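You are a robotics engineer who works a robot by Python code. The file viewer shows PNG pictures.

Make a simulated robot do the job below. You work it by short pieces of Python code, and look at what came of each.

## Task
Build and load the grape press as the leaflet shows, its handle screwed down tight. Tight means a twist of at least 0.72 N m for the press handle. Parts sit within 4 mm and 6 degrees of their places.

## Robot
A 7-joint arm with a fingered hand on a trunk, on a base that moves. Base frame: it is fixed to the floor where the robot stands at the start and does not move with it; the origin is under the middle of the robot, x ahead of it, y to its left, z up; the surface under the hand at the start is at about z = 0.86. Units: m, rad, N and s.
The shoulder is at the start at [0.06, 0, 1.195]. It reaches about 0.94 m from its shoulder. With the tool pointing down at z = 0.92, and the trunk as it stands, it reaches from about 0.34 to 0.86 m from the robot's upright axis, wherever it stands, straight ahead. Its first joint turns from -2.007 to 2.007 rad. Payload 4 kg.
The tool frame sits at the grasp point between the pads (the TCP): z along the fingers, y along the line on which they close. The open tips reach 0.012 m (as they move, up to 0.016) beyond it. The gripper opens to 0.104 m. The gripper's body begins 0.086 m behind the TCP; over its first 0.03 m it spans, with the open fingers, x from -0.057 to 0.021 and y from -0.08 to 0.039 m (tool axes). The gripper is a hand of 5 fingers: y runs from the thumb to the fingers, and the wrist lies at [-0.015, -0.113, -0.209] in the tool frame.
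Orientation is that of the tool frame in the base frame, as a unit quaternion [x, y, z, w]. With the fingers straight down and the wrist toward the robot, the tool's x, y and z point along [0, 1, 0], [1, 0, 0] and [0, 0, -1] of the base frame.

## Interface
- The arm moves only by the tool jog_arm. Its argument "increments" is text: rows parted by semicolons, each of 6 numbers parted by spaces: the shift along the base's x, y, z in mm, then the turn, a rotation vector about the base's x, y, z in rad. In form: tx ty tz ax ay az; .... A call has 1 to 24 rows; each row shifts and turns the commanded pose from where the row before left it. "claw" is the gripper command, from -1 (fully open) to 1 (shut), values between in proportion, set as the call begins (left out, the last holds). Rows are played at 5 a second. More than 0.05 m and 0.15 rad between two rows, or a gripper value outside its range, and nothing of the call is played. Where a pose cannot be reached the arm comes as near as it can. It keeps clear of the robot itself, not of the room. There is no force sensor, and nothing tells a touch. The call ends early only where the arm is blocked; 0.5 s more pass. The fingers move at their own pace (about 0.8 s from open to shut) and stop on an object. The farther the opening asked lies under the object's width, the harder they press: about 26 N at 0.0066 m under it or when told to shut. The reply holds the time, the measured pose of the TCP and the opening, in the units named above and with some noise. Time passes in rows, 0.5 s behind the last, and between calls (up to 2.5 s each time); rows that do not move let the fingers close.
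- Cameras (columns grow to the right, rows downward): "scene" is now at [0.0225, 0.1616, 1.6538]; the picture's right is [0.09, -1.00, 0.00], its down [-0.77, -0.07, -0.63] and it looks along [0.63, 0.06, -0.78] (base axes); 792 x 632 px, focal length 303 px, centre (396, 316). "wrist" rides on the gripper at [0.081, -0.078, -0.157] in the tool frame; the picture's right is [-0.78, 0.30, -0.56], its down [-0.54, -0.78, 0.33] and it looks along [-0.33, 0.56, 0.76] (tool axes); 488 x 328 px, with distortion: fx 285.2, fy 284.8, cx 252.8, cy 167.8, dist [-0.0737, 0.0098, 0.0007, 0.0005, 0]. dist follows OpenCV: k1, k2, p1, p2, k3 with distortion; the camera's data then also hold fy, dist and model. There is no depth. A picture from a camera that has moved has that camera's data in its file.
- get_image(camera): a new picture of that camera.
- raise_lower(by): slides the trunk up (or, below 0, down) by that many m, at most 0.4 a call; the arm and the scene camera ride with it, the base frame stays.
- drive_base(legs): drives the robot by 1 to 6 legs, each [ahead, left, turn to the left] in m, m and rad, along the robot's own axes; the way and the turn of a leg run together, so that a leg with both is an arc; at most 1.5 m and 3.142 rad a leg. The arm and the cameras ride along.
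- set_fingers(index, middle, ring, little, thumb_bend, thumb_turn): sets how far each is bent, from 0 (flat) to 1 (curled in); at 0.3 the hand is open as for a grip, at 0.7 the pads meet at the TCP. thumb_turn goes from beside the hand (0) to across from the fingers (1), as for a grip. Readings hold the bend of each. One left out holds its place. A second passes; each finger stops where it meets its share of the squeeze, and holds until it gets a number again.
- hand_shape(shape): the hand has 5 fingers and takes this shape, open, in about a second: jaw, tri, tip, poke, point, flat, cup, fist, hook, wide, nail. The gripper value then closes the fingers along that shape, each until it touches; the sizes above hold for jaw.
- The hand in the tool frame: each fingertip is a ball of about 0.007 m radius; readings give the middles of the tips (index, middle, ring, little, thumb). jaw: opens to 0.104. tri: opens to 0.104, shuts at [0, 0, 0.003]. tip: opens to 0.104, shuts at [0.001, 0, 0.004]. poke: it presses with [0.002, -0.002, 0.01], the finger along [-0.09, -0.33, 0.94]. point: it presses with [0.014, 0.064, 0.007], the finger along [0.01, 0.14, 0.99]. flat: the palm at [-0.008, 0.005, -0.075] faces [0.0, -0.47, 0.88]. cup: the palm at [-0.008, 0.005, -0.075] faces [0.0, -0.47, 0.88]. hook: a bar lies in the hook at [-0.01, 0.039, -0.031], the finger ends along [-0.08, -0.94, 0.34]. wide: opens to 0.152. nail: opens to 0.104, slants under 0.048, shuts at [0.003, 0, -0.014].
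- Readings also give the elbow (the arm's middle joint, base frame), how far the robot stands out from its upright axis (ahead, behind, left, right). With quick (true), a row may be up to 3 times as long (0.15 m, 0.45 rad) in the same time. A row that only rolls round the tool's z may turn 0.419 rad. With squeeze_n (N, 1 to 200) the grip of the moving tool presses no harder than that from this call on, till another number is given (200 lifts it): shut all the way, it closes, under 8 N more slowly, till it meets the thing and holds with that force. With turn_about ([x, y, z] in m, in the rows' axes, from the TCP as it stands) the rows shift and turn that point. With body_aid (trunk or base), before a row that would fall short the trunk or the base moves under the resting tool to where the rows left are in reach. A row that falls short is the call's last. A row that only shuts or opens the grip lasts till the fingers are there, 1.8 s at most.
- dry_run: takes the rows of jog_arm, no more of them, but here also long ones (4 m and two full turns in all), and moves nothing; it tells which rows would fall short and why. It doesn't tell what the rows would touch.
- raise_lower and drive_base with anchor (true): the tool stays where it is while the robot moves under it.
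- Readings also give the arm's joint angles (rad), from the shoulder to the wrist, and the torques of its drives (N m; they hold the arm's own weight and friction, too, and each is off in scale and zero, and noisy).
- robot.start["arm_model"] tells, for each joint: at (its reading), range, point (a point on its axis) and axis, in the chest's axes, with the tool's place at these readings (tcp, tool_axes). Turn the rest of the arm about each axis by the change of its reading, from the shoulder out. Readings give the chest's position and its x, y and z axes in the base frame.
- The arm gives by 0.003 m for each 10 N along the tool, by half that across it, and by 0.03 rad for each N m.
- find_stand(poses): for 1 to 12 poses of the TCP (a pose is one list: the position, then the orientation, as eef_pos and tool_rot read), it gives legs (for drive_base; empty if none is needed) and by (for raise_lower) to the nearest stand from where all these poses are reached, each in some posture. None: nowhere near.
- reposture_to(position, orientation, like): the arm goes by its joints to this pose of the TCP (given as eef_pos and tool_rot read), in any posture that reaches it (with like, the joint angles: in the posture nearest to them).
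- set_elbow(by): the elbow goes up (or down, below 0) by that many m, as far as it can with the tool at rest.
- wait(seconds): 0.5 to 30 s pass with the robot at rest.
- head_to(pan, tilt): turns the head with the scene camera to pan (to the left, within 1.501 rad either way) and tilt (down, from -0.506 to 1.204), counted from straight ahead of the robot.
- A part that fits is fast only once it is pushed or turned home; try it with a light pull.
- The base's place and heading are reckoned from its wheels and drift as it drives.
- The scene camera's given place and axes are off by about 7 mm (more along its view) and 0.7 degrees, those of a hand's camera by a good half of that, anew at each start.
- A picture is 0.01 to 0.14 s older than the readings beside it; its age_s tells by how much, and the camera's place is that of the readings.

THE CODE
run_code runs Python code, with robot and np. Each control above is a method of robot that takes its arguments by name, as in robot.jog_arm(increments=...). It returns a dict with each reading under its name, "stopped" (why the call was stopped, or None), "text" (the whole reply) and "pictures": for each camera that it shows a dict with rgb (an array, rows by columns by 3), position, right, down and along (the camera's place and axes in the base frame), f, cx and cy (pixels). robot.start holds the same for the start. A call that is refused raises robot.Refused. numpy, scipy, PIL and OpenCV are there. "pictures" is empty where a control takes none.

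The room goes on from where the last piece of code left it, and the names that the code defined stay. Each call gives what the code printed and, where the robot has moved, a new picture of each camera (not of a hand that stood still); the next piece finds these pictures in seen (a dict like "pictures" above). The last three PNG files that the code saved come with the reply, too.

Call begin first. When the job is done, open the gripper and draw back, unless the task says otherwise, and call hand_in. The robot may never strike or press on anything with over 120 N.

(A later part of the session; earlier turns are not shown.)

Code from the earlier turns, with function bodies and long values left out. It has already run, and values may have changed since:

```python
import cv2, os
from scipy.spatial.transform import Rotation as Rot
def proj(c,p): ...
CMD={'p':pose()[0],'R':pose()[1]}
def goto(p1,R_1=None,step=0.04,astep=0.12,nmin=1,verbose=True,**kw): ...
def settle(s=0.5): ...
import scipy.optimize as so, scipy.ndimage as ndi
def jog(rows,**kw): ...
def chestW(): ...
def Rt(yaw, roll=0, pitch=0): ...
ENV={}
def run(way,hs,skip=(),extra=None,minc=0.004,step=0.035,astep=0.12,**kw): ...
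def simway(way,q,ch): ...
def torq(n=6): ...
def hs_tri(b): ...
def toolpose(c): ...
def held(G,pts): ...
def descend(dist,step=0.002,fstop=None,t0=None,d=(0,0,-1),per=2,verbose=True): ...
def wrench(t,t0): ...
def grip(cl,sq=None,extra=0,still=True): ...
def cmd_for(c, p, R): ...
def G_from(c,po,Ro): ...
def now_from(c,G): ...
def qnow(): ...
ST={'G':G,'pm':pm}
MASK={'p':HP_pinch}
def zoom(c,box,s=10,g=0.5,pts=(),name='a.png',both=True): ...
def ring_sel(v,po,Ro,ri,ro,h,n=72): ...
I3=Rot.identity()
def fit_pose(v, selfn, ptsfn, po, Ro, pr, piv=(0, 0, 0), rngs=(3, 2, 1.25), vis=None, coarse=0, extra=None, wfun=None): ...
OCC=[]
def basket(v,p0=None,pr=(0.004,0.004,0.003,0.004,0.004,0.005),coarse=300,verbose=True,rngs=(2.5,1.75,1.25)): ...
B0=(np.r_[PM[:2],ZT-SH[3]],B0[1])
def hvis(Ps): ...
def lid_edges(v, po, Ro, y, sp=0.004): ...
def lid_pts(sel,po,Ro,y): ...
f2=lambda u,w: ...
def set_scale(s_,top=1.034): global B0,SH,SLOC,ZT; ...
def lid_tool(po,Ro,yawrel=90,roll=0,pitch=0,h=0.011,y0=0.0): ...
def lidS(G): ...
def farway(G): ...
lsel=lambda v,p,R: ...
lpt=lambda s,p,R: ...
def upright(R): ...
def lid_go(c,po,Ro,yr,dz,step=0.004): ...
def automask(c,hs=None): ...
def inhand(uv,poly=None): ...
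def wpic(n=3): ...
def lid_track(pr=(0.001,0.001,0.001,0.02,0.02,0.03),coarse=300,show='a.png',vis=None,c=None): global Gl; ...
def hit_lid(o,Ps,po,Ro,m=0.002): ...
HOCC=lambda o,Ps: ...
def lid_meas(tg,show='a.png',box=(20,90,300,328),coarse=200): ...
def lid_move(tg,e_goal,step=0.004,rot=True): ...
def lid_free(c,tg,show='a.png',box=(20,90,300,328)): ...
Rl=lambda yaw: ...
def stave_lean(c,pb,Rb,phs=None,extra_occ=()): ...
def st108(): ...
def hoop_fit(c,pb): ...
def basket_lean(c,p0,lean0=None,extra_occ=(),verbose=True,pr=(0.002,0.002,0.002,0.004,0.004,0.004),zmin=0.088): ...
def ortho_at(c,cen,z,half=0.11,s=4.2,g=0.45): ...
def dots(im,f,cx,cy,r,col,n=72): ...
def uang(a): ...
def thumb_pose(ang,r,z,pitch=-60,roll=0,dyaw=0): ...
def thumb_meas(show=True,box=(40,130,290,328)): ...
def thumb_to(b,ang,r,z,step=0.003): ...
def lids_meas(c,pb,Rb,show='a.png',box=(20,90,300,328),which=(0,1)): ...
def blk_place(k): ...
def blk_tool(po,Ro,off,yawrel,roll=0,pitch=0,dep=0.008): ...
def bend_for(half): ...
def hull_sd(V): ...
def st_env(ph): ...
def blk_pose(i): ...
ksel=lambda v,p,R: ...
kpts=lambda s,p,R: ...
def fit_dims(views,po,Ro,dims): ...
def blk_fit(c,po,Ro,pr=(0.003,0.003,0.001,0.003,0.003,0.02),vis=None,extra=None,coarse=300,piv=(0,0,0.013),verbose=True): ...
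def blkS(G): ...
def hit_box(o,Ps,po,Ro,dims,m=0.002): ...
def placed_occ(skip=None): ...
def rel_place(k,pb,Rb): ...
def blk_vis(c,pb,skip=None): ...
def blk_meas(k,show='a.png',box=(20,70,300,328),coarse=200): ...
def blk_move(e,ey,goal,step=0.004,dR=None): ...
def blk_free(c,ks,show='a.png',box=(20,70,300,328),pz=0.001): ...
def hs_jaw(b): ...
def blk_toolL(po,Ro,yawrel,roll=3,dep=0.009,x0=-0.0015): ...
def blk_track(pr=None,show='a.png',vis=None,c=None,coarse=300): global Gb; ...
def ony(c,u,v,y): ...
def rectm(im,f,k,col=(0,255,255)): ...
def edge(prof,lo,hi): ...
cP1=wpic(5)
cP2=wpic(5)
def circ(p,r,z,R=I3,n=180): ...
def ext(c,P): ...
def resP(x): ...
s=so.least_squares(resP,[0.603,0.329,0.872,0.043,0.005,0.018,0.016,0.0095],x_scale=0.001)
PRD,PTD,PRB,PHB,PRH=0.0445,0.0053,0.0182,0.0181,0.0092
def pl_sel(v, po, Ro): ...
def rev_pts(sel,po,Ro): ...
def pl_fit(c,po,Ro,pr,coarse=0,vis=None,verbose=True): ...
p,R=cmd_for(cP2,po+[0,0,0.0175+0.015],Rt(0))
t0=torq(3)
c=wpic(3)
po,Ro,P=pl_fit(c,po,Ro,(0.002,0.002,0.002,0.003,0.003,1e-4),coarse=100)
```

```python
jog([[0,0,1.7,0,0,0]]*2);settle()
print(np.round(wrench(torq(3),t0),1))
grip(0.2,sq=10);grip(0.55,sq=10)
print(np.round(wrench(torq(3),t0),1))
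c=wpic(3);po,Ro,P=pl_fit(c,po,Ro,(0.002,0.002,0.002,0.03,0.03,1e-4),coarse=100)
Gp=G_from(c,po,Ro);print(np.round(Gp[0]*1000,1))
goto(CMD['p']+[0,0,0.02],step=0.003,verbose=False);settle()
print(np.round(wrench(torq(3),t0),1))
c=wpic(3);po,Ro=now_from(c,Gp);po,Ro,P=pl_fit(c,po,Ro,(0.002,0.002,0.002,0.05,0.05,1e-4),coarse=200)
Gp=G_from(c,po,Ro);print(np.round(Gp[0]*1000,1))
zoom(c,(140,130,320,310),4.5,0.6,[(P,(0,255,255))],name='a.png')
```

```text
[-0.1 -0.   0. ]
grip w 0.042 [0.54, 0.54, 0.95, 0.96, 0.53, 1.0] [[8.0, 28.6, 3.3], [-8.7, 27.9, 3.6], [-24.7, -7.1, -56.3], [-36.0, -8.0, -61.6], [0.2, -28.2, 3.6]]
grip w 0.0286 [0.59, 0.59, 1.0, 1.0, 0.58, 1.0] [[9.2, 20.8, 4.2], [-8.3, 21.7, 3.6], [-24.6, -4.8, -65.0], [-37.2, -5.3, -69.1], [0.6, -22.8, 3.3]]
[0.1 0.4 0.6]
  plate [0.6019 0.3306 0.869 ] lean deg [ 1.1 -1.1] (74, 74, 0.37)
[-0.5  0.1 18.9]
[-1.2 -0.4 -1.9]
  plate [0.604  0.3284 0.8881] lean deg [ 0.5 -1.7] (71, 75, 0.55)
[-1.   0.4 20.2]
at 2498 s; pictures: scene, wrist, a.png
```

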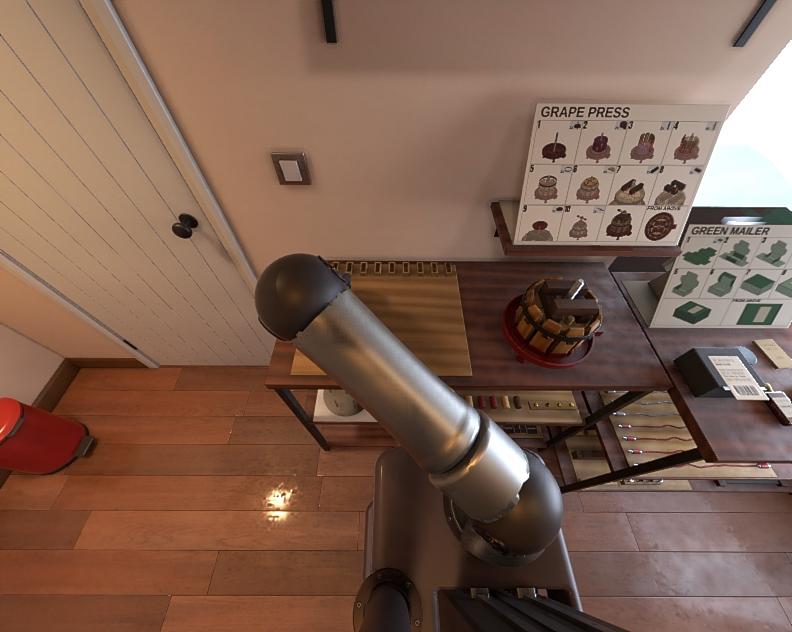

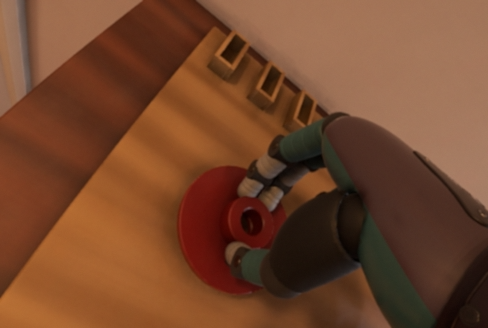

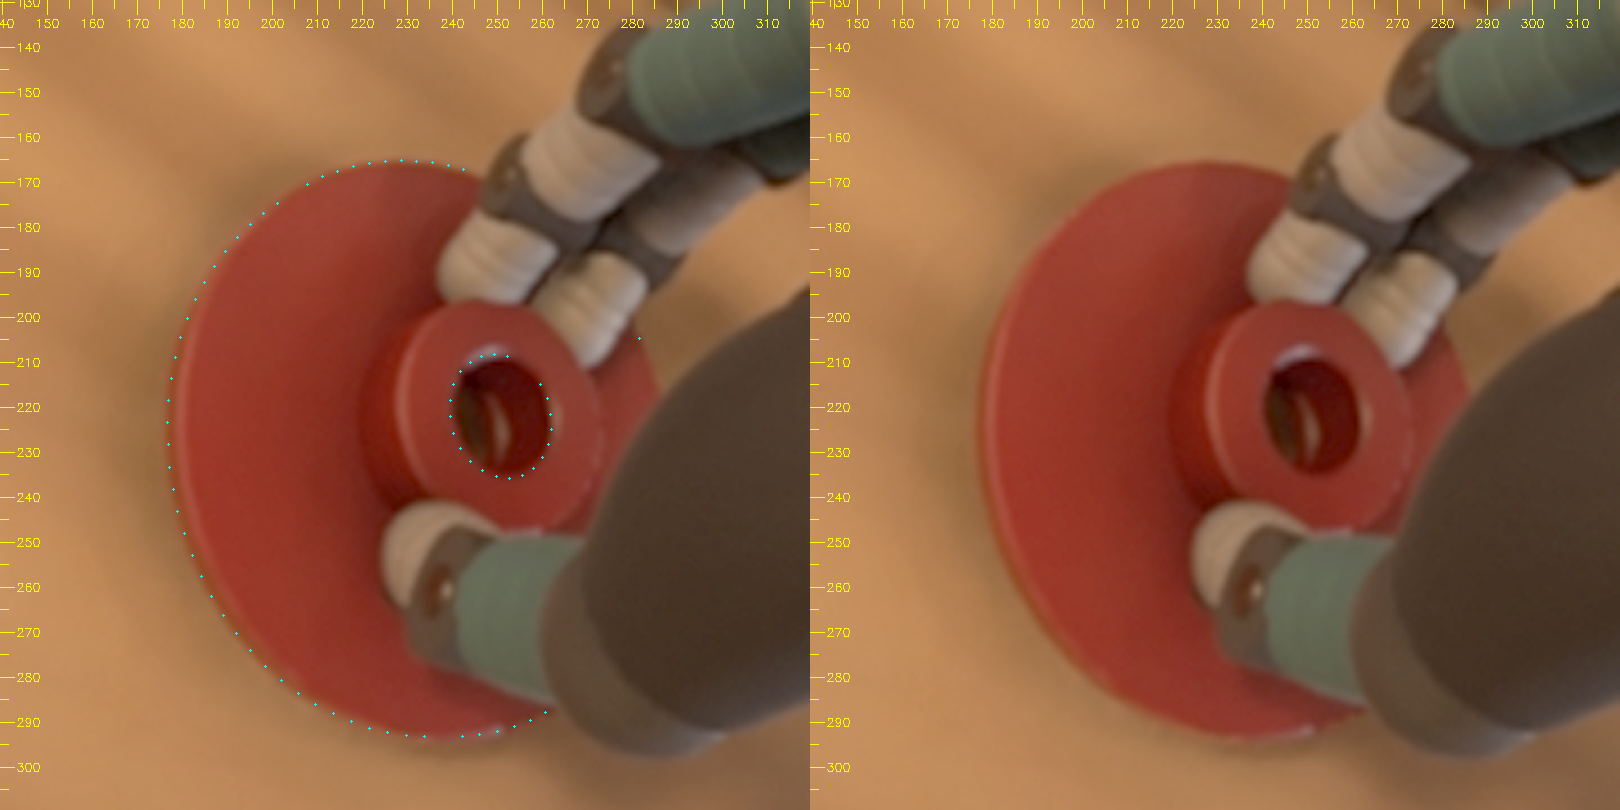

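```python
def pl_track(show=None,coarse=200,vis=None,c=None):
    global Gp
    c=wpic(4) if c is None else c
    po,Ro=now_from(c,Gp);po,Ro,P=pl_fit(c,po,Ro,(0.0015,0.0015,0.0015,0.03,0.03,1e-4),coarse=coarse,vis=vis)
    Gp=G_from(c,po,Ro);print('   in hand',np.round(Gp[0]*1000,1),'axis',np.round(np.degrees(Gp[1].apply([0,0,1])[:2]),1));ST['po'],ST['Ro'],ST['Ph']=po,Ro,P
    if show: zoom(c,(140,130,320,310),4.5,0.6,[(P,(0,255,255))],name=show)
    return c
settle(4);pl_track();settle(4);pl_track()
del ENV['plate'],ENV['boss']
HS=hs_tri(0.58)
way=[([0.60,0.30,0.98],Rt(-10)),([0.58,0.20,1.06],Rt(-30)),([0.55,0.06,1.13],Rt(-55)),([0.50,-0.10,1.16],Rt(-80)),([0.48,-0.19,1.16],Rt(-90))]
for s in simway([(CMD['p'],CMD['R'])]+way+[([0.4925,-0.2785,1.145],Rt(-90)),([0.4925,-0.2785,1.085],Rt(-90))],qnow(),chestW())[0]:print(s)
```

```text
plate [0.6041 0.3287 0.888 ] lean deg [ 0.5 -2. ] (71, 74, 0.52)
   in hand [-0.7  0.5 20.3] axis [-2.   0.5]
  plate [0.6045 0.3277 0.8874] lean deg [ 1.  -1.2] (73, 76, 0.57)
   in hand [-1.7  0.9 20.9] axis [-1.2  0.9]
[0] amp 0.8 mg 0.94 q6min 0.25 e 0.000 q [-1.02  0.93 -0.63  1.47 -0.    0.4   0.9 ]
[1] amp 0.6 mg 0.85 q6min 0.42 e 0.000 q [-1.11  0.76 -0.85  1.62 -0.01  0.6   1.05]
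[2] amp 0.5 mg 0.83 q6min 0.62 e 0.000 q [-1.12  0.62 -1.1   1.71 -0.05  0.83  1.18]
[3] amp 0.5 mg 0.84 q6min 0.83 e 0.000 q [-0.96  0.57 -1.28  1.77 -0.07  0.93  1.24]
[4] amp 0.9 mg 0.88 q6min 0.92 e 0.000 q [-0.73  0.59 -1.27  1.74 -0.03  0.92  1.19]
[5] amp 1.9 mg 0.91 q6min 0.82 e 0.000 q [-0.39  0.66 -1.12  1.63  0.04  0.82  1.02]
[6] amp 0.7 mg 0.95 q6min 0.69 e 0.000 q [-0.35  0.74 -1.06  1.7   0.09  0.69  1.05]
at 2506 s; pictures: scene, wrist
```

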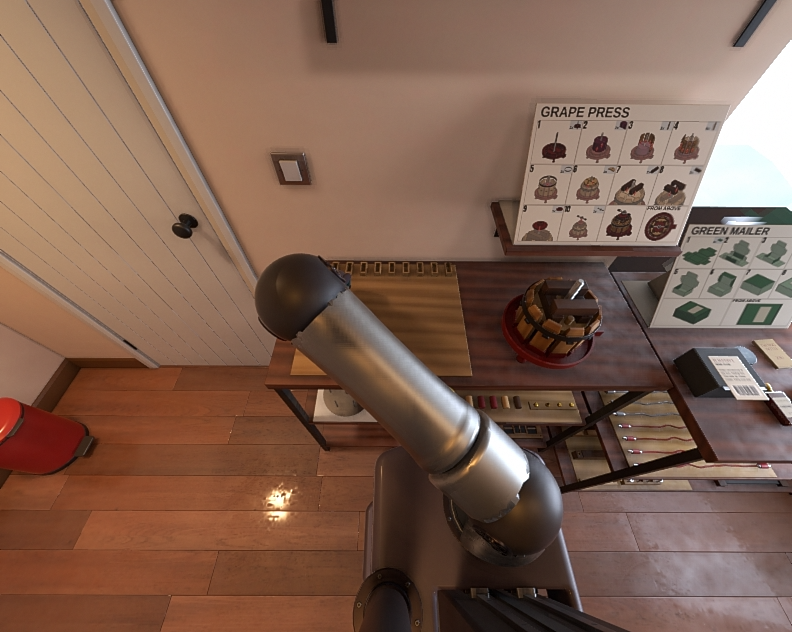

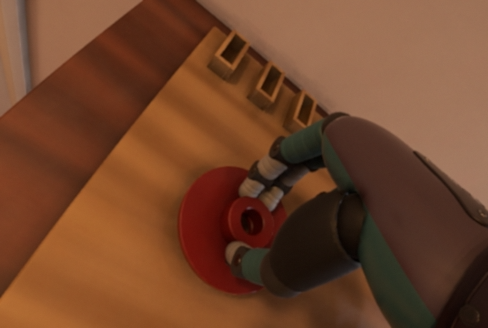

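```python
c1=wpic(5);settle(8);c2=wpic(5)
def shift(c1,c2,box):
    x0,y0,x1,y1=box
    a=np.asarray(c1['rgb'],np.float32)[y0:y1,x0:x1].mean(2);b=np.asarray(c2['rgb'],np.float32)[y0:y1,x0:x1].mean(2)
    M=np.eye(2,3,dtype=np.float32);cv2.findTransformECC(a,b,M,cv2.MOTION_TRANSLATION,(3,100,1e-6),None,1);return np.round(M[:,2],2)
print('hole',shift(c1,c2,(235,202,268,240)),'rim',shift(c1,c2,(170,160,235,200)),'rim2',shift(c1,c2,(172,250,222,298)),'thumb',shift(c1,c2,(222,245,262,285)))
print('vs first',shift(c,c2,(235,202,268,240)),shift(c,c2,(170,160,235,200)),shift(c,c2,(172,250,222,298)),shift(c,c2,(222,245,262,285)))
```

```text
hole [-0.09  0.03] rim [ 0.42 -0.41] rim2 [0.   0.11] thumb [-0.1   0.77]
vs first [ 0.15 -0.3 ] [-0.01  0.16] [0.7  0.23] [0.11 0.25]
at 2514 s; pictures: scene, wrist
```

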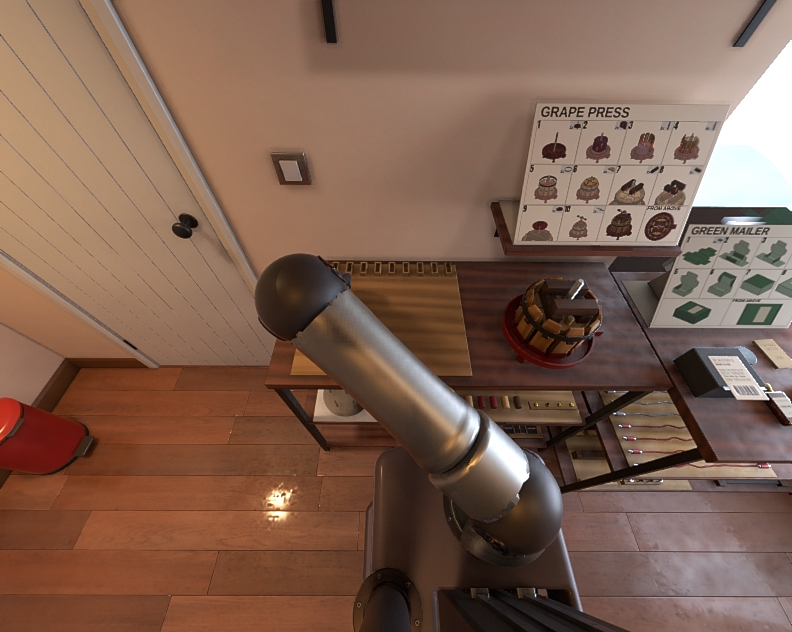

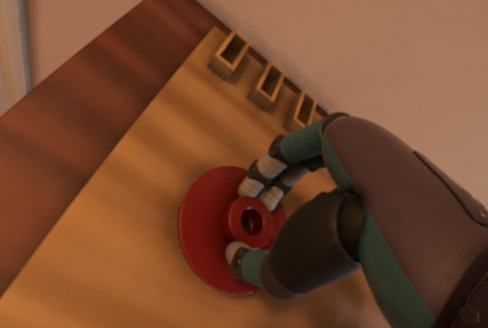

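```python
plS=[[0.04*np.cos(a),0.04*np.sin(a),0.003,0.005] for a in np.arange(16)*np.pi/8]+[[0.025*np.cos(a),0.025*np.sin(a),0.003,0.004] for a in np.arange(10)*np.pi/5]
EX=held(Gp,plS)
goto(CMD['p']+[0,0,0.02],step=0.005,verbose=False)
run(way[:2],HS,extra=EX,step=0.015,astep=0.05);settle();pl_track()
run(way[2:],HS,extra=EX,step=0.015,astep=0.05);settle();c=pl_track(show='a.png')
```

```text
clearance: {} ik err 0.0000 margin 0.87 minq6 0.26 q [-1.09  0.74 -0.81  1.62 -0.06  0.61  1.09]
 cmd [0.58 0.2  1.06] err mm [ 0.  -2.1  5.1] deg [0.1 0.  0.4] w 0.0307 q [-1.1   0.74 -0.84  1.62 -0.02  0.6   1.04]
  plate [0.5798 0.1941 1.046 ] lean deg [ 0.5 -1.6] (75, 75, 0.35)
   in hand [-1.1  0.1 19.8] axis [-1.2  1.2]
clearance: {} ik err 0.0000 margin 0.82 minq6 0.61 q [-0.69  0.54 -1.19  1.74 -0.13  0.92  1.26]
 cmd [ 0.48 -0.19  1.16] err mm [ 0.3 -4.   6. ] deg [-0.1 -0.3  0.6] w 0.0306 q [-0.73  0.57 -1.26  1.74 -0.06  0.92  1.19]
  plate [ 0.4807 -0.1931  1.1475] lean deg [ 1.4 -2.5] (66, 74, 0.55)
   in hand [-1.4 -0.5 18.8] axis [1.7 2.7]
at 2527 s; pictures: scene, wrist, a.png
```

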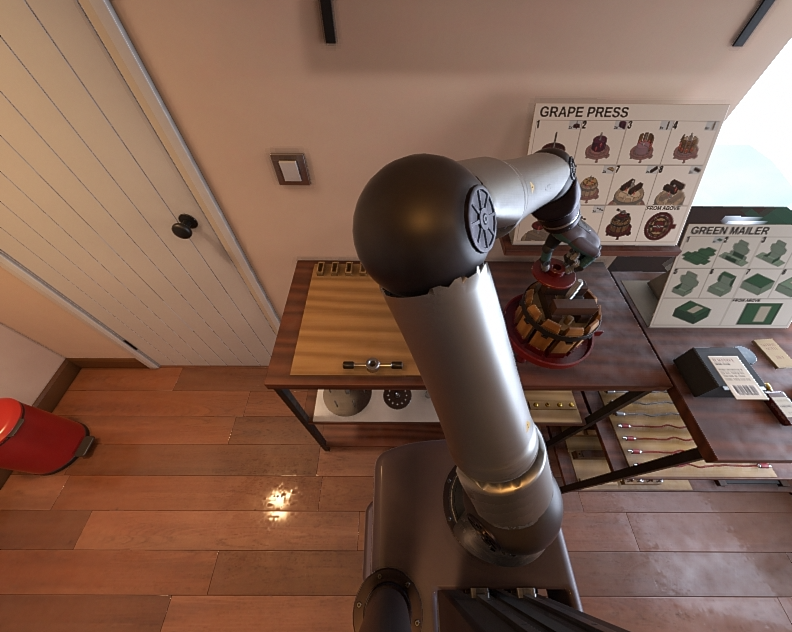

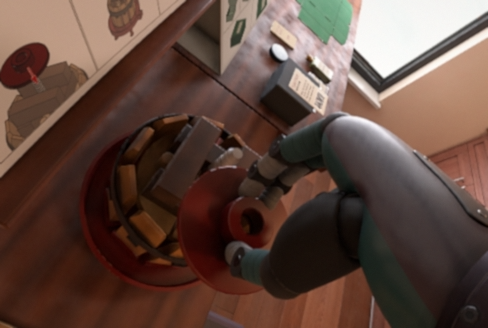

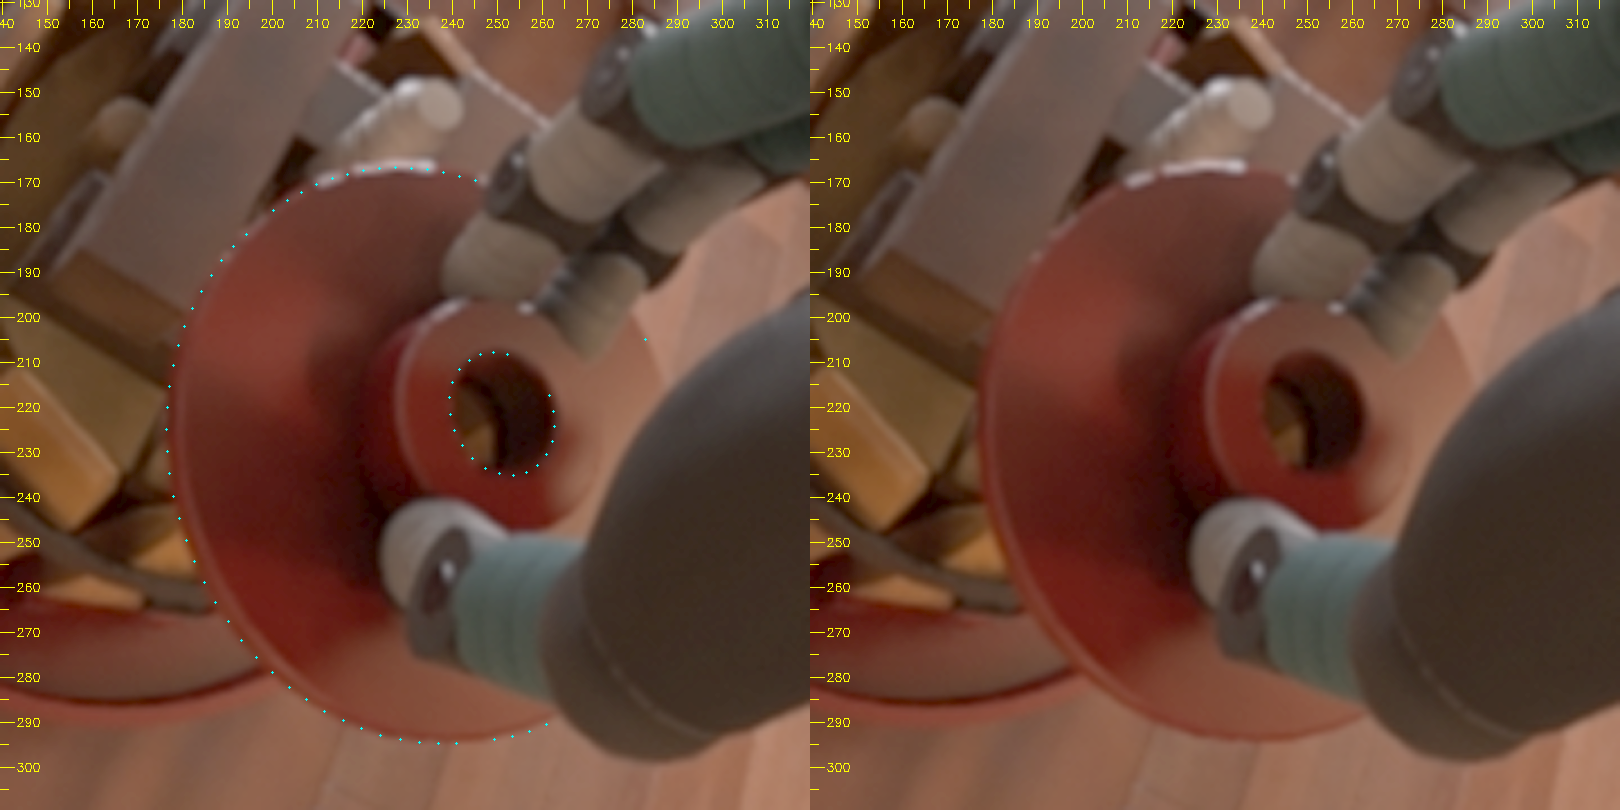

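```python
ax=np.radians([-1.5,0.8]);az=np.array([ax[0],ax[1],-1]);az/=np.linalg.norm(az)
v0=Gp[1].apply([0,0,1]);cr=np.cross(v0,az);Gp=(np.array([-0.0011,0.0004,0.0201]),Rot.from_rotvec(cr)*Gp[1]);Gp0=Gp
def hit_disc(o,P,po,Ro,r,z):
    a=Ro.inv().apply(o-po);b=Ro.inv().apply(P-po);t=(z-a[2])/(b[:,2]-a[2]);Q=a+(b-a)*t[:,None]
    return (t>0)&(t<1)&(np.linalg.norm(Q[:,:2],axis=1)<r)
def pl_basket(c,coarse=400):
    po,Ro=now_from(c,Gp0)
    OCC[:]=[HOCC,lambda o,Ps: hit_disc(o,Ps,po,Ro,PRD+0.004,0.003)]+placed_occ()
    pb,Rb,Ps=basket(c,ST['pb'],pr=(0.003,0.003,0.002,0.003,0.003,0.004),coarse=coarse);ST['pb']=pb;ST['Rb']=Rb;OCC[:]=[HOCC]+placed_occ()
    return po,Ro,pb,Rb,Ps
ZS=1.111
cS1=c;po,Ro,pb,Rb,Ps=pl_basket(c);pbS1=pb
tip=pb+[0,0,ZS-B0[0][2]];print(proj(c,tip[None]))
zoom(c,(90,90,290,290),4.5,0.6,[(Ps,(0,255,0)),(circ(tip,0.0048,0,n=16),(0,255,255))],name='b.png')
run([([0.4925,-0.222,1.14],Rt(-90))],HS,extra=EX,step=0.008);settle()
c=wpic(5);cS2=c;po,Ro,pb,Rb,Ps=pl_basket(c);pbS2=pb
tip=pb+[0,0,ZS-B0[0][2]];print(proj(c,tip[None]),'plate-tip',np.round((po-tip)*1000,1))
zoom(c,(70,90,290,310),4.2,0.6,[(Ps,(0,255,0)),(circ(tip,0.0048,0,n=16),(0,255,255))],name='a.png')
```

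```text
basket shift mm [-1.7  2.8 -0. ] rot [-0.1   0.34 -0.32] (230, 255, 0.47)
[[238.097  152.9367]]
clearance: {'rod': (7, 'held', 0)} ik err 0.0000 margin 0.90 minq6 0.86 q [-0.57  0.64 -1.17  1.7  -0.01  0.86  1.15]
 cmd [ 0.4925 -0.222   1.14  ] err mm [ 1.8 -3.9  8.2] deg [-0.1 -0.3  0.6] w 0.0307 q [-0.57  0.62 -1.18  1.7  -0.    0.86  1.13]
  basket shift mm [-1.4  2.8  0.8] rot [-0.26  0.41 -0.22] (289, 309, 0.48)
[[249.1055 179.9767]] plate-tip [ 2.6 49.7 15.5]
at 2529 s; pictures: scene, wrist, b.png, a.png
```

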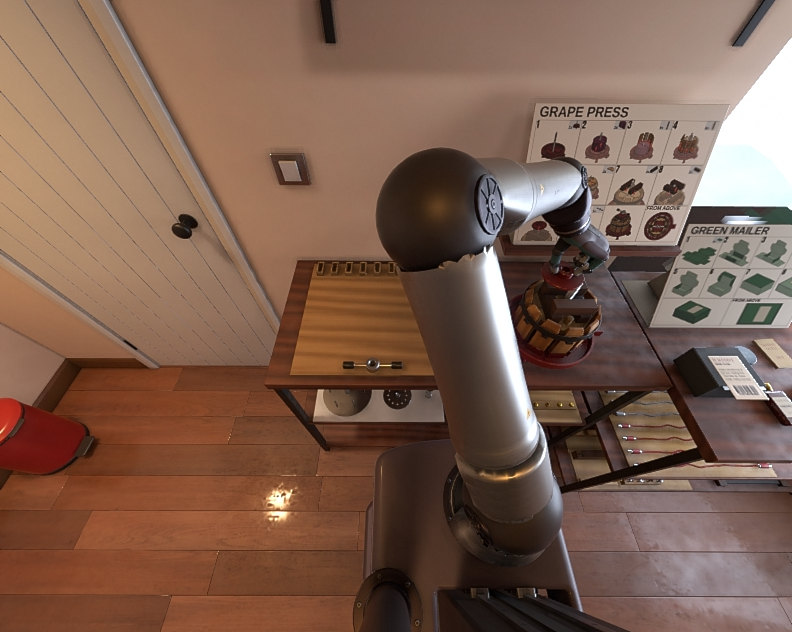

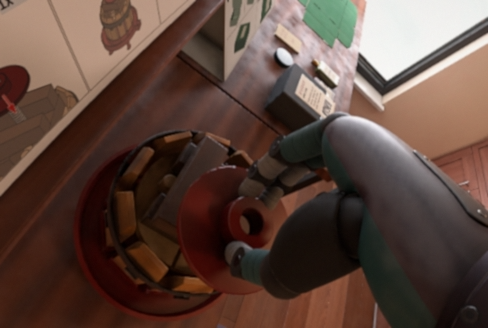

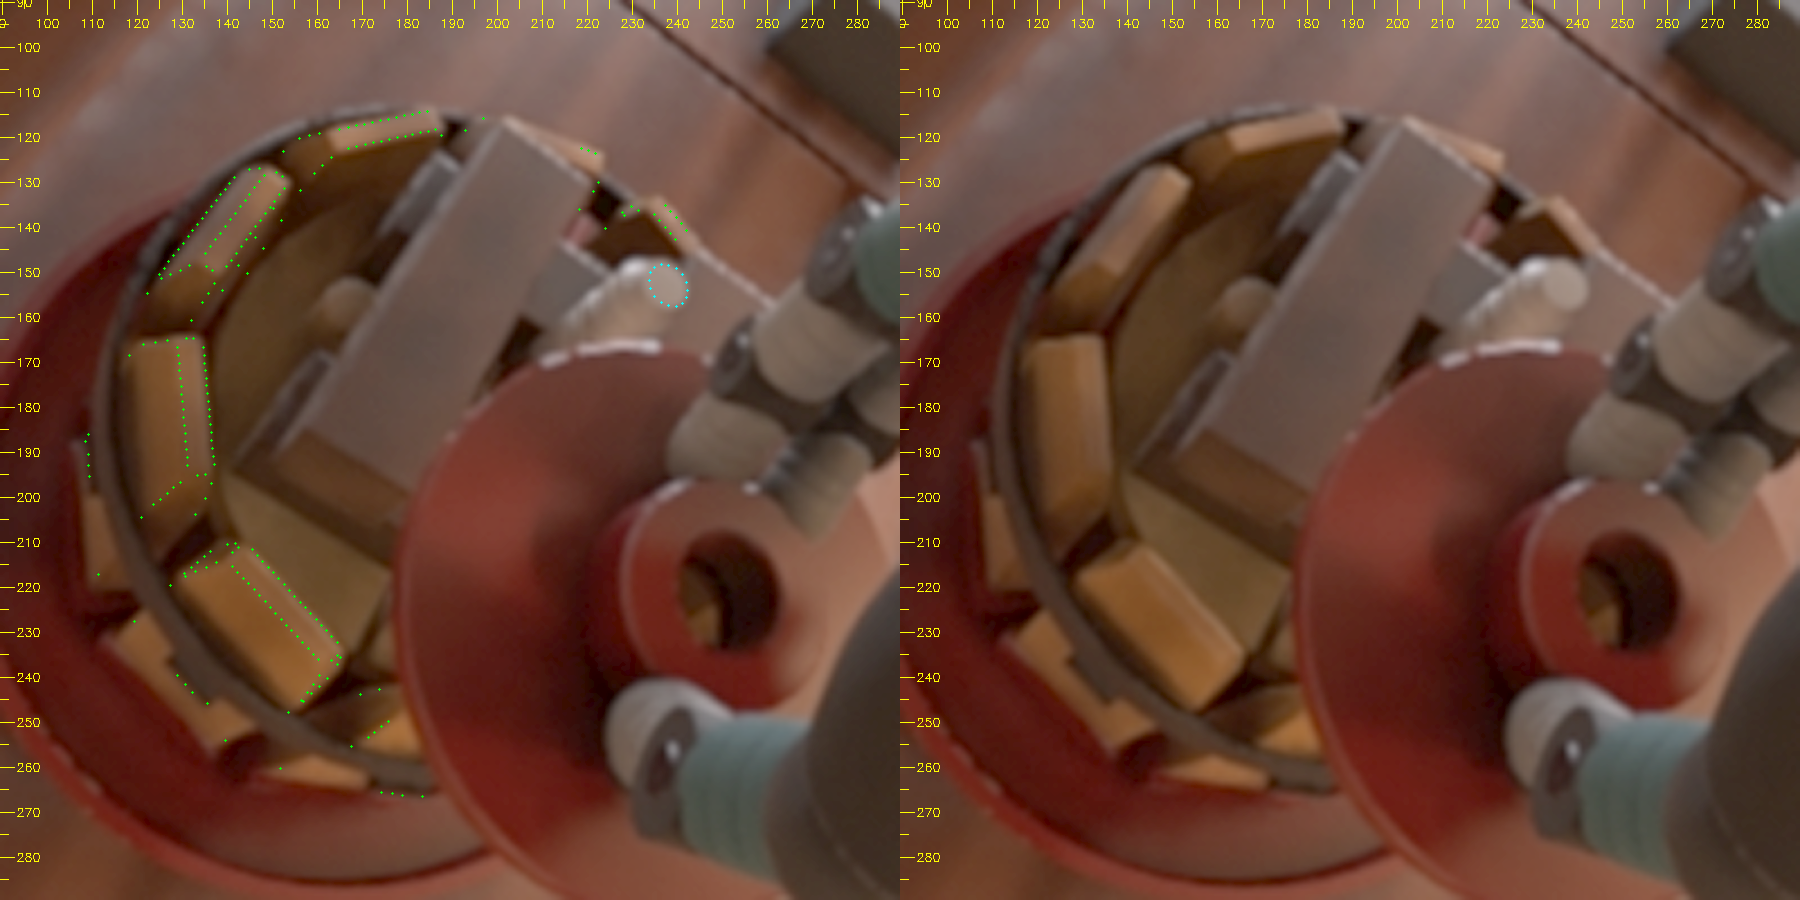

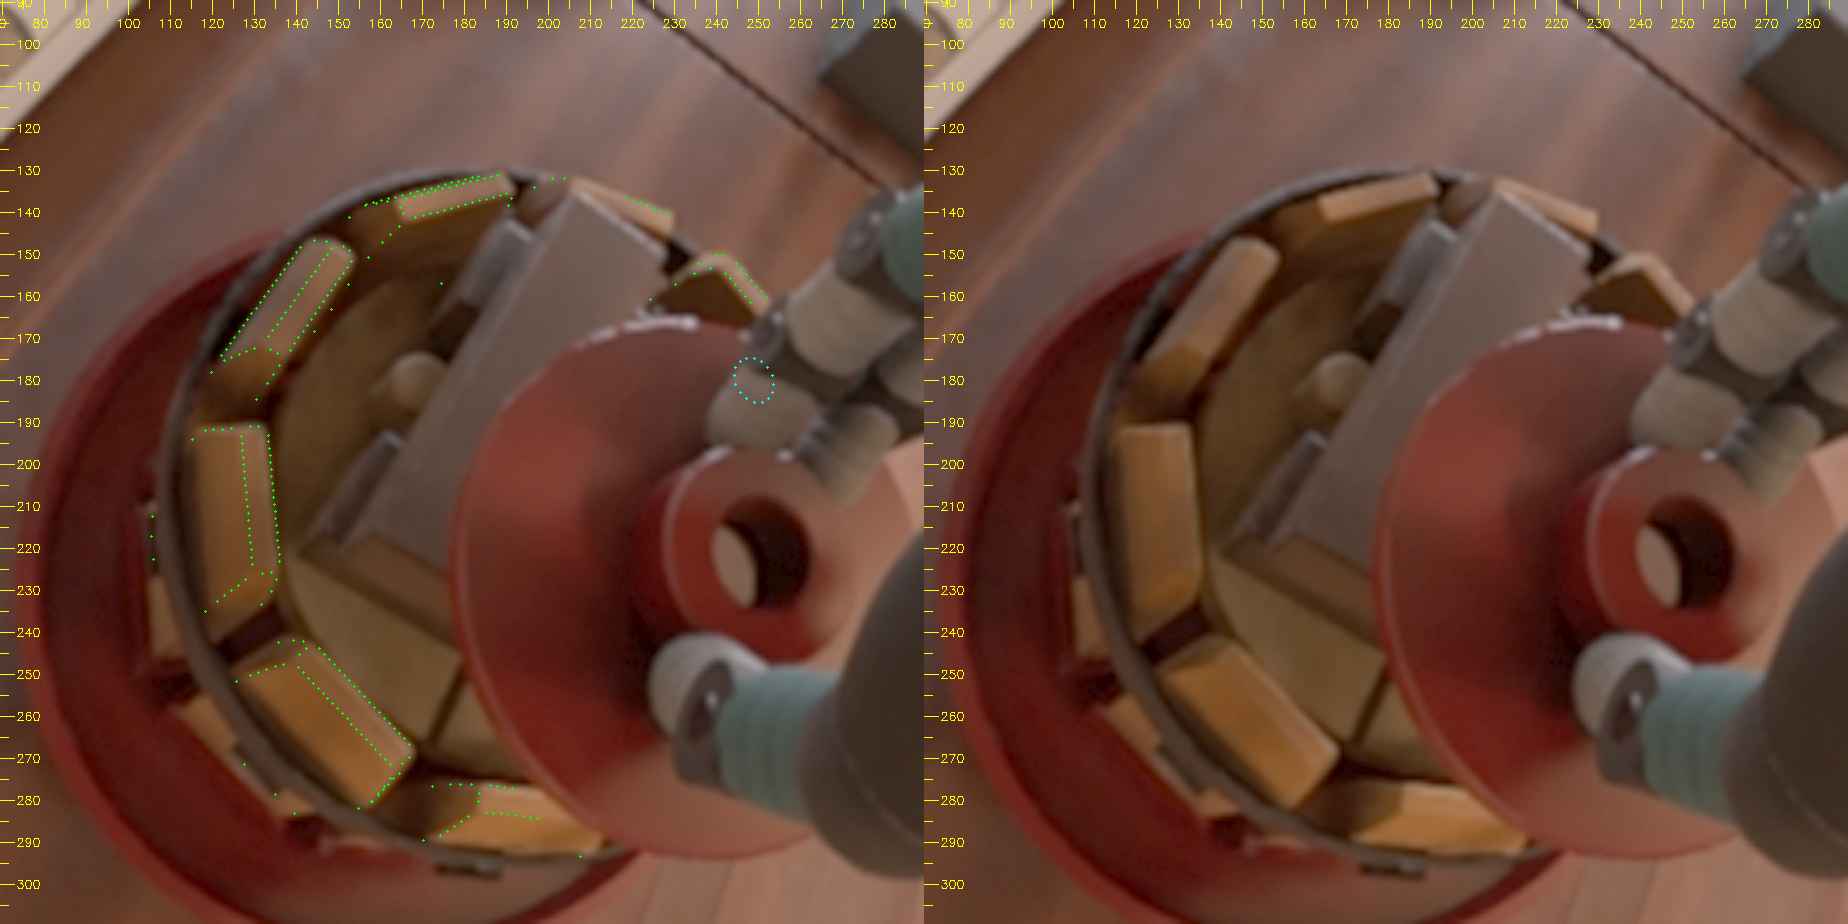

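```python
ZS=1.110
def pl_meas(show='a.png'):
    c=wpic(4);po,Ro,pb,Rb,Ps=pl_basket(c,coarse=300);tip=pb+[0,0,ZS-B0[0][2]]
    pf,Rf,P=pl_fit(c,po,Ro,(0.001,0.001,0.001,0.03,0.03,1e-4),coarse=150,verbose=False)
    print('  plate-tip mm',np.round((po-tip)*1000,1),'lean',np.round(np.degrees(Ro.apply([0,0,1])[:2]),1),'| free fit',np.round((pf-tip)*1000,1),np.round(np.degrees(Rf.apply([0,0,1])[:2]),1))
    if show: zoom(c,(70,110,290,328),4.2,0.6,[(Ps,(0,255,0)),(P,(255,255,0)),(circ(tip,0.0048,0,n=16),(0,255,255))],name=show)
    ST['c']=c;return po-tip,Ro
def lev_move(e,Ro,goal,piv,step=0.004,level=True):
    a=Ro.apply([0,0,1]);dR=Rot.from_rotvec(np.cross(a,[0,0,1])) if level else I3;R=dR*CMD['R']
    goto(CMD['p']+np.array(goal)-e+CMD['R'].apply(piv)-R.apply(piv),R,step=step,astep=0.02,verbose=False);settle()
lev_move(po-tip,Ro,[0,0,0.013],Gp0[0],step=0.006)
e,Ro=pl_meas(None)
lev_move(e,Ro,[0,0,0.005],Gp0[0],step=0.002,level=False)
e,Ro=pl_meas()
```

```text
basket shift mm [-1.1  2.6 -0.3] rot [-0.6   0.43 -0.24] (311, 463, 0.48)
  plate-tip mm [-0.8  0.5 14.5] lean [ 0.4 -0.2] | free fit [-1.6  1.3 15. ] [ 3.7 -1.5]
  basket shift mm [-1.1  2.4 -0.3] rot [-0.58  0.43 -0.32] (306, 460, 0.51)
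  plate-tip mm [-0.1  1.3  4.6] lean [ 0.3 -0.1] | free fit [-0.3  2.1  5.5] [ 3.7 -2.3]
at 2534 s; pictures: scene, wrist, a.png
```

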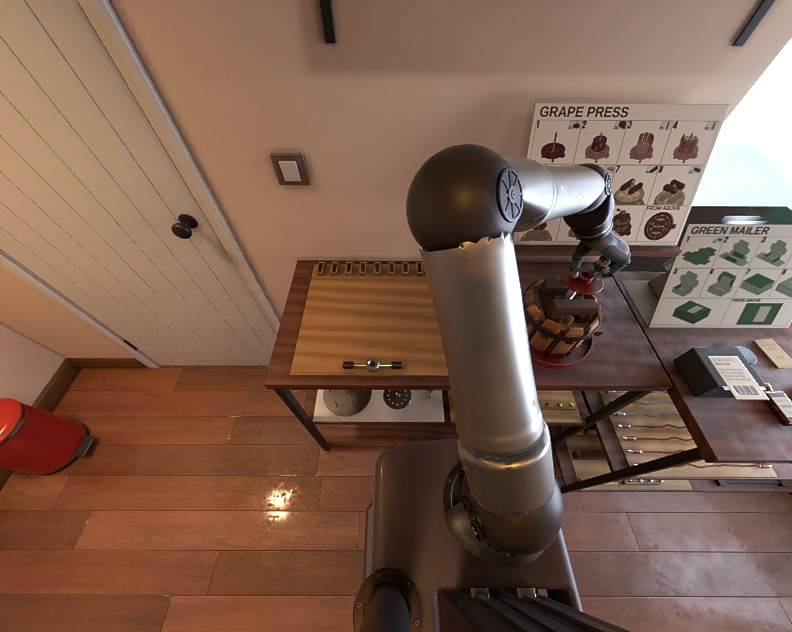

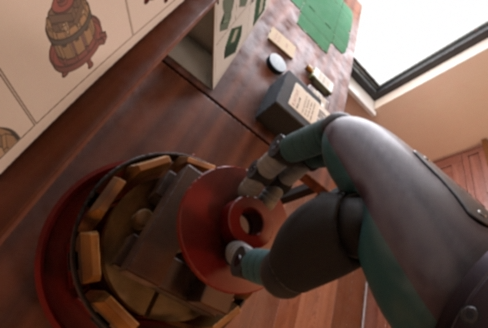

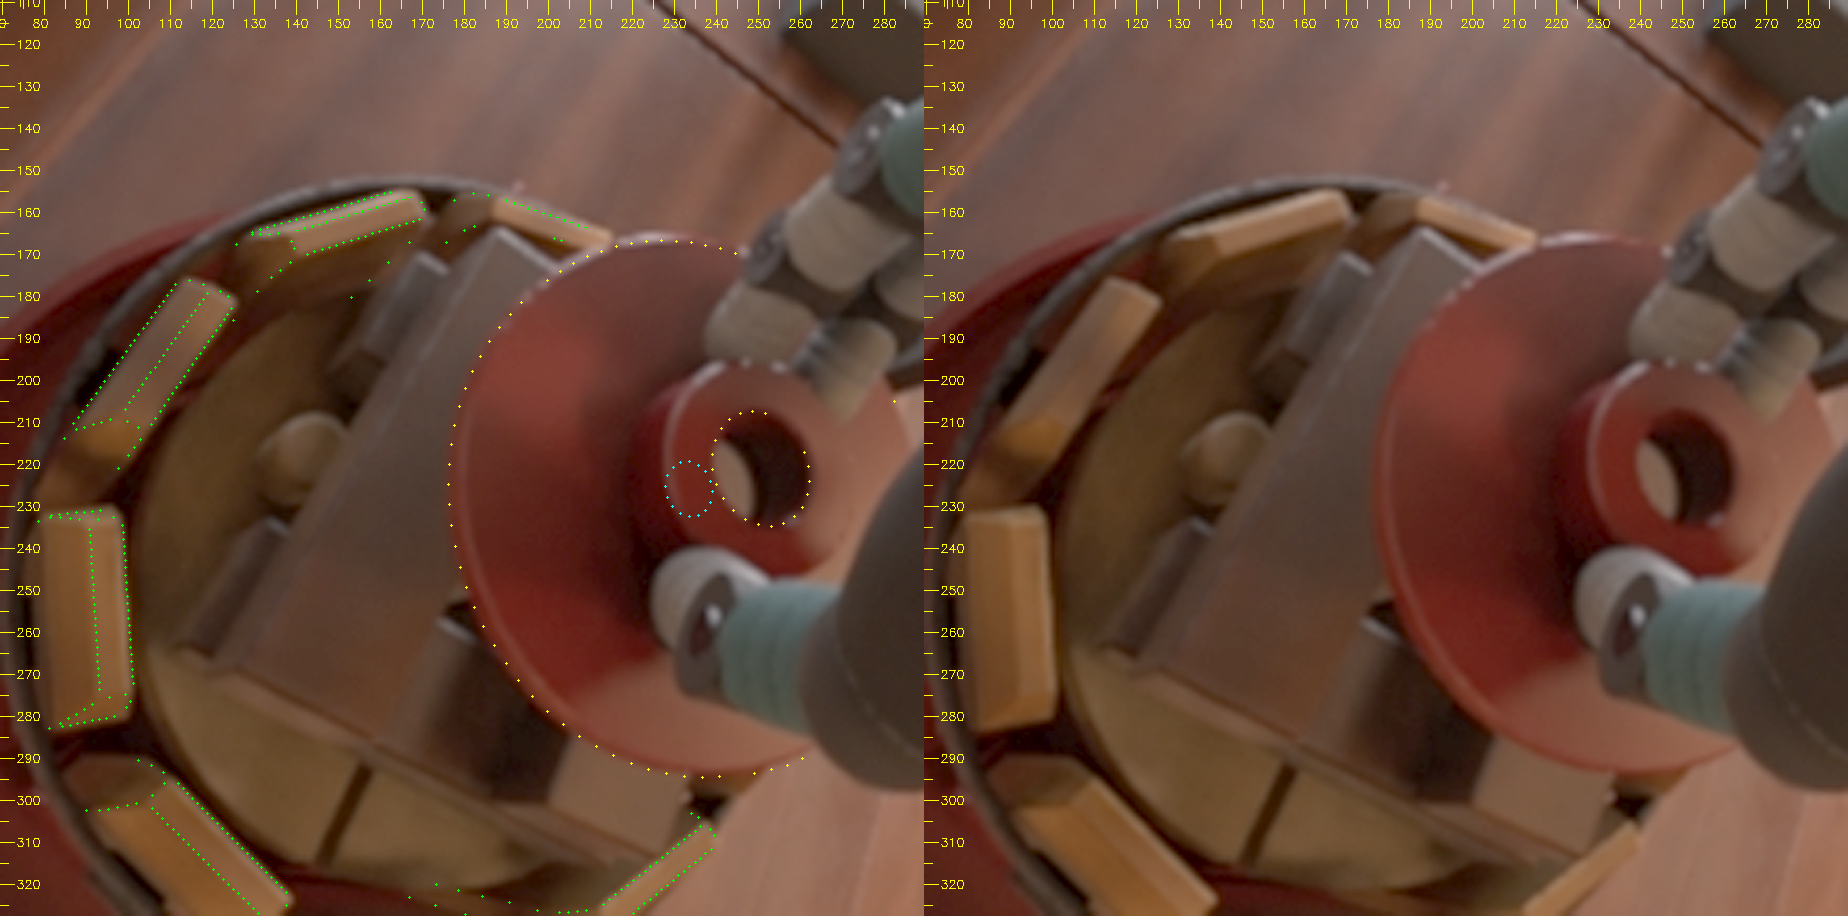

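```python
jog([[0,-1.1,0,0,0,0]]);settle()
t0=torq(3)
descend(0.02,0.001,2.0,t0,per=1)
print(np.round(wrench(torq(3),t0),1))
e,Ro=pl_meas()
```

```text
descent (mm,F,dz): [(1.0, -0.2, np.float64(6.0)), (2.0, 0.4, np.float64(5.2)), (3.0, 0.6, np.float64(6.6)), (4.0, 0.9, np.float64(6.9)), (5.0, 0.3, np.float64(5.9)), (6.0, -0.2, np.float64(5.8)), (7.0, -0.0, np.float64(5.2)), (8.0, 0.9, np.float64(6.0)), (9.0, 0.2, np.float64(6.6)), (10.0, 0.2, np.float64(7.0)), (11.0, -0.9, np.float64(6.5)), (12.0, 1.2, np.float64(5.7)), (13.0, 0.8, np.float64(6.6)), (14.0, 1.8, np.float64(7.5)), (15.0, 0.0, np.float64(5.0)), (16.0, 1.5, np.float64(5.9)), (17.0, 1.2, np.float64(6.6)), (18.0, -0.1, np.float64(5.6)), (19.0, 0.9, np.float64(6.4)), (20.0, 0.6, np.float64(6.2))]
[2.  1.  0.1]
  basket shift mm [-1.8  1.8 -0.4] rot [-0.68  0.61 -0.27] (319, 500, 0.53)
  plate-tip mm [ -0.6  -0.2 -15.9] lean [ 0.2 -0.1] | free fit [ -0.7   0.1 -16.8] [ 2.5 -1.2]
at 2548 s; pictures: scene, wrist, a.png
```

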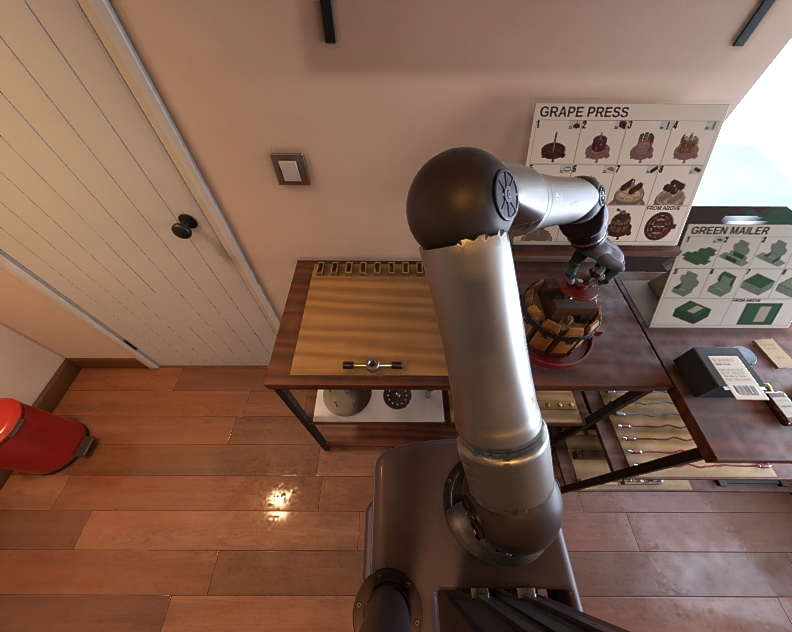

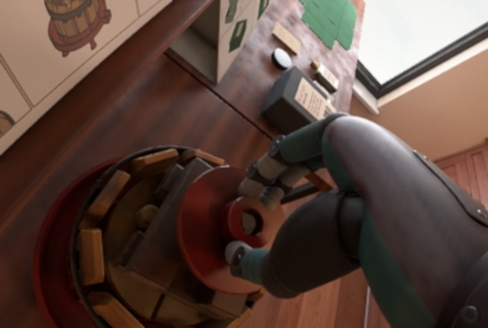

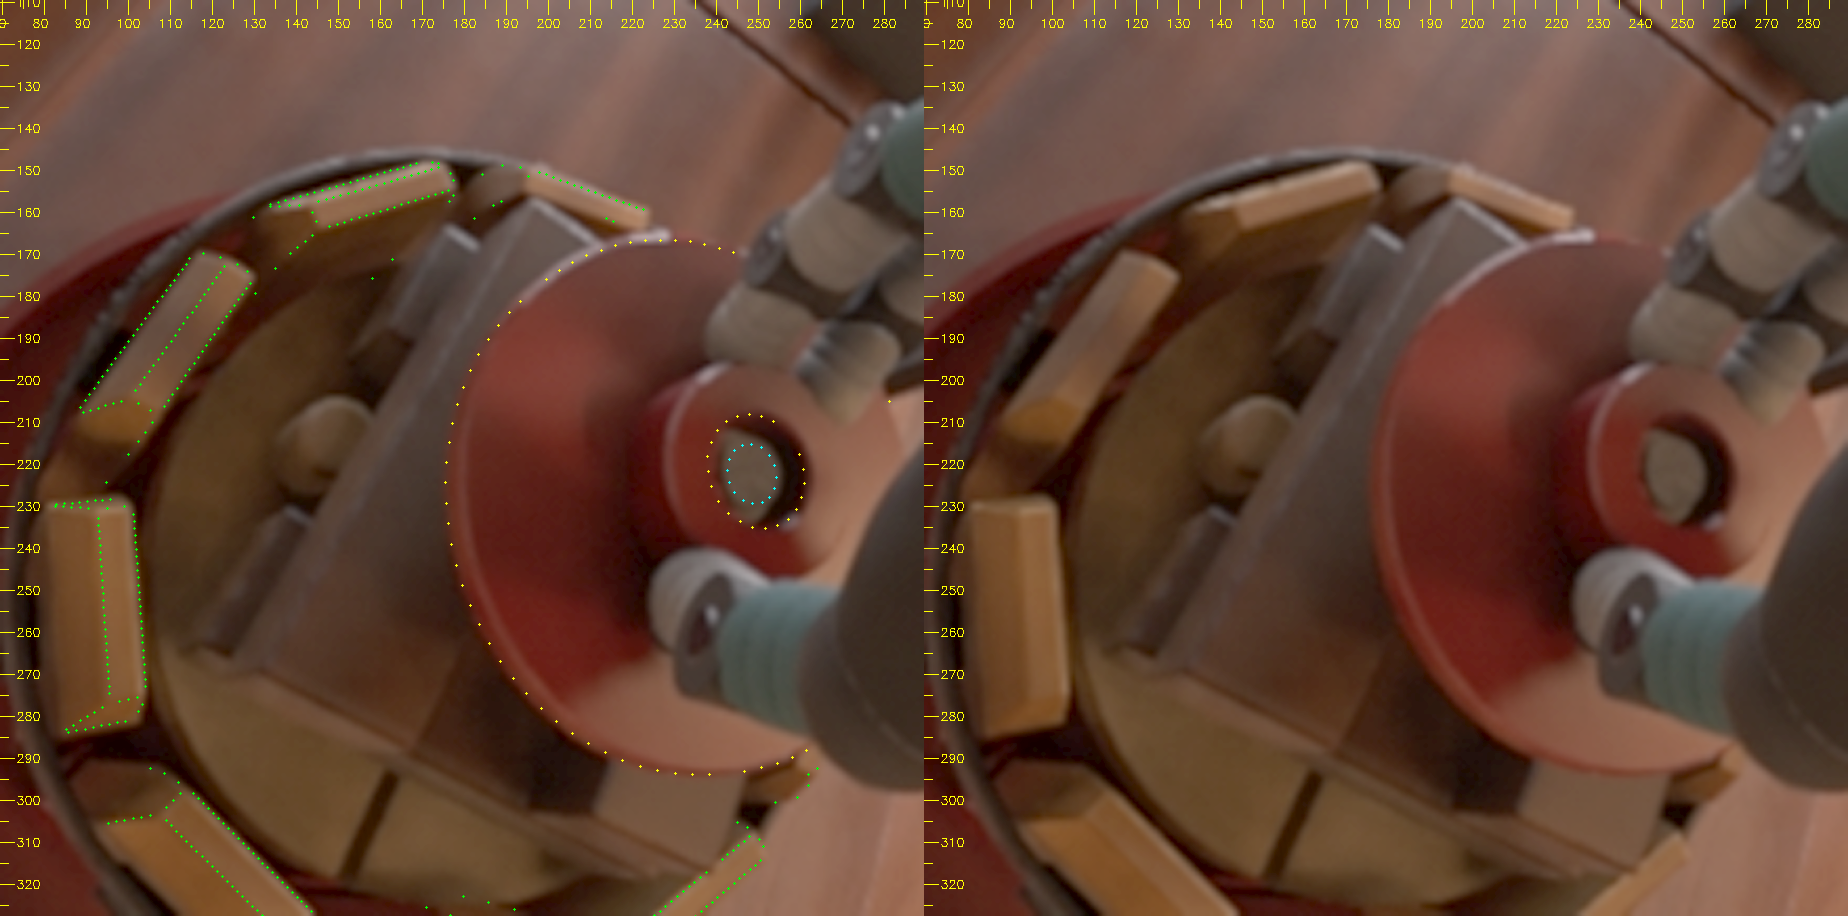

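```python
jog([[0.7,0.3,0,0,0,0]]);settle()
descend(0.02,0.002,3.0,t0,per=2)
print(np.round(wrench(torq(3),t0),1))
e,Ro=pl_meas(None)
t1=torq(3)
descend(0.011,0.001,2.2,t1,per=1)
print(np.round(wrench(torq(3),t1),1))
e,Ro=pl_meas()
```

```text
descent (mm,F,dz): [(2.0, 0.2, np.float64(5.6)), (4.0, 0.1, np.float64(5.4)), (6.0, 0.1, np.float64(7.3)), (8.0, 0.2, np.float64(5.7)), (10.0, 0.2, np.float64(5.4)), (12.0, 0.6, np.float64(6.3)), (14.0, -0.7, np.float64(5.4)), (16.0, 0.0, np.float64(6.6)), (18.0, 0.6, np.float64(6.8)), (20.0, 0.6, np.float64(7.1))]
[ 0.4 -0.1 -0.2]
  basket shift mm [-0.3  2.7 -0.5] rot [-0.7   0.73 -0.27] (328, 555, 0.52)
  plate-tip mm [ -0.1  -0.5 -35.4] lean [ 0.3 -0.2] | free fit [ -1.   -1.4 -37. ] [-0.  -1.2]
descent (mm,F,dz): [(1.0, 1.3, np.float64(8.0)), (2.0, -0.1, np.float64(6.4)), (3.0, 0.3, np.float64(7.3)), (4.0, 0.1, np.float64(6.4)), (5.0, 0.4, np.float64(6.1)), (6.0, 0.1, np.float64(6.2)), (7.0, 1.0, np.float64(6.1)), (8.0, 1.3, np.float64(7.1)), (9.0, 4.8, np.float64(7.5))]
[1.2 0.5 4.5]
  basket shift mm [-0.2  1.8 -1.1] rot [-0.61  0.59 -0.19] (339, 555, 0.55)
  plate-tip mm [ -0.7   0.1 -43.2] lean [ 0.2 -0.1] | free fit [ -1.3  -0.1 -44.9] [-3.3 -1.3]
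at 2565 s; pictures: scene, wrist, a.png
```

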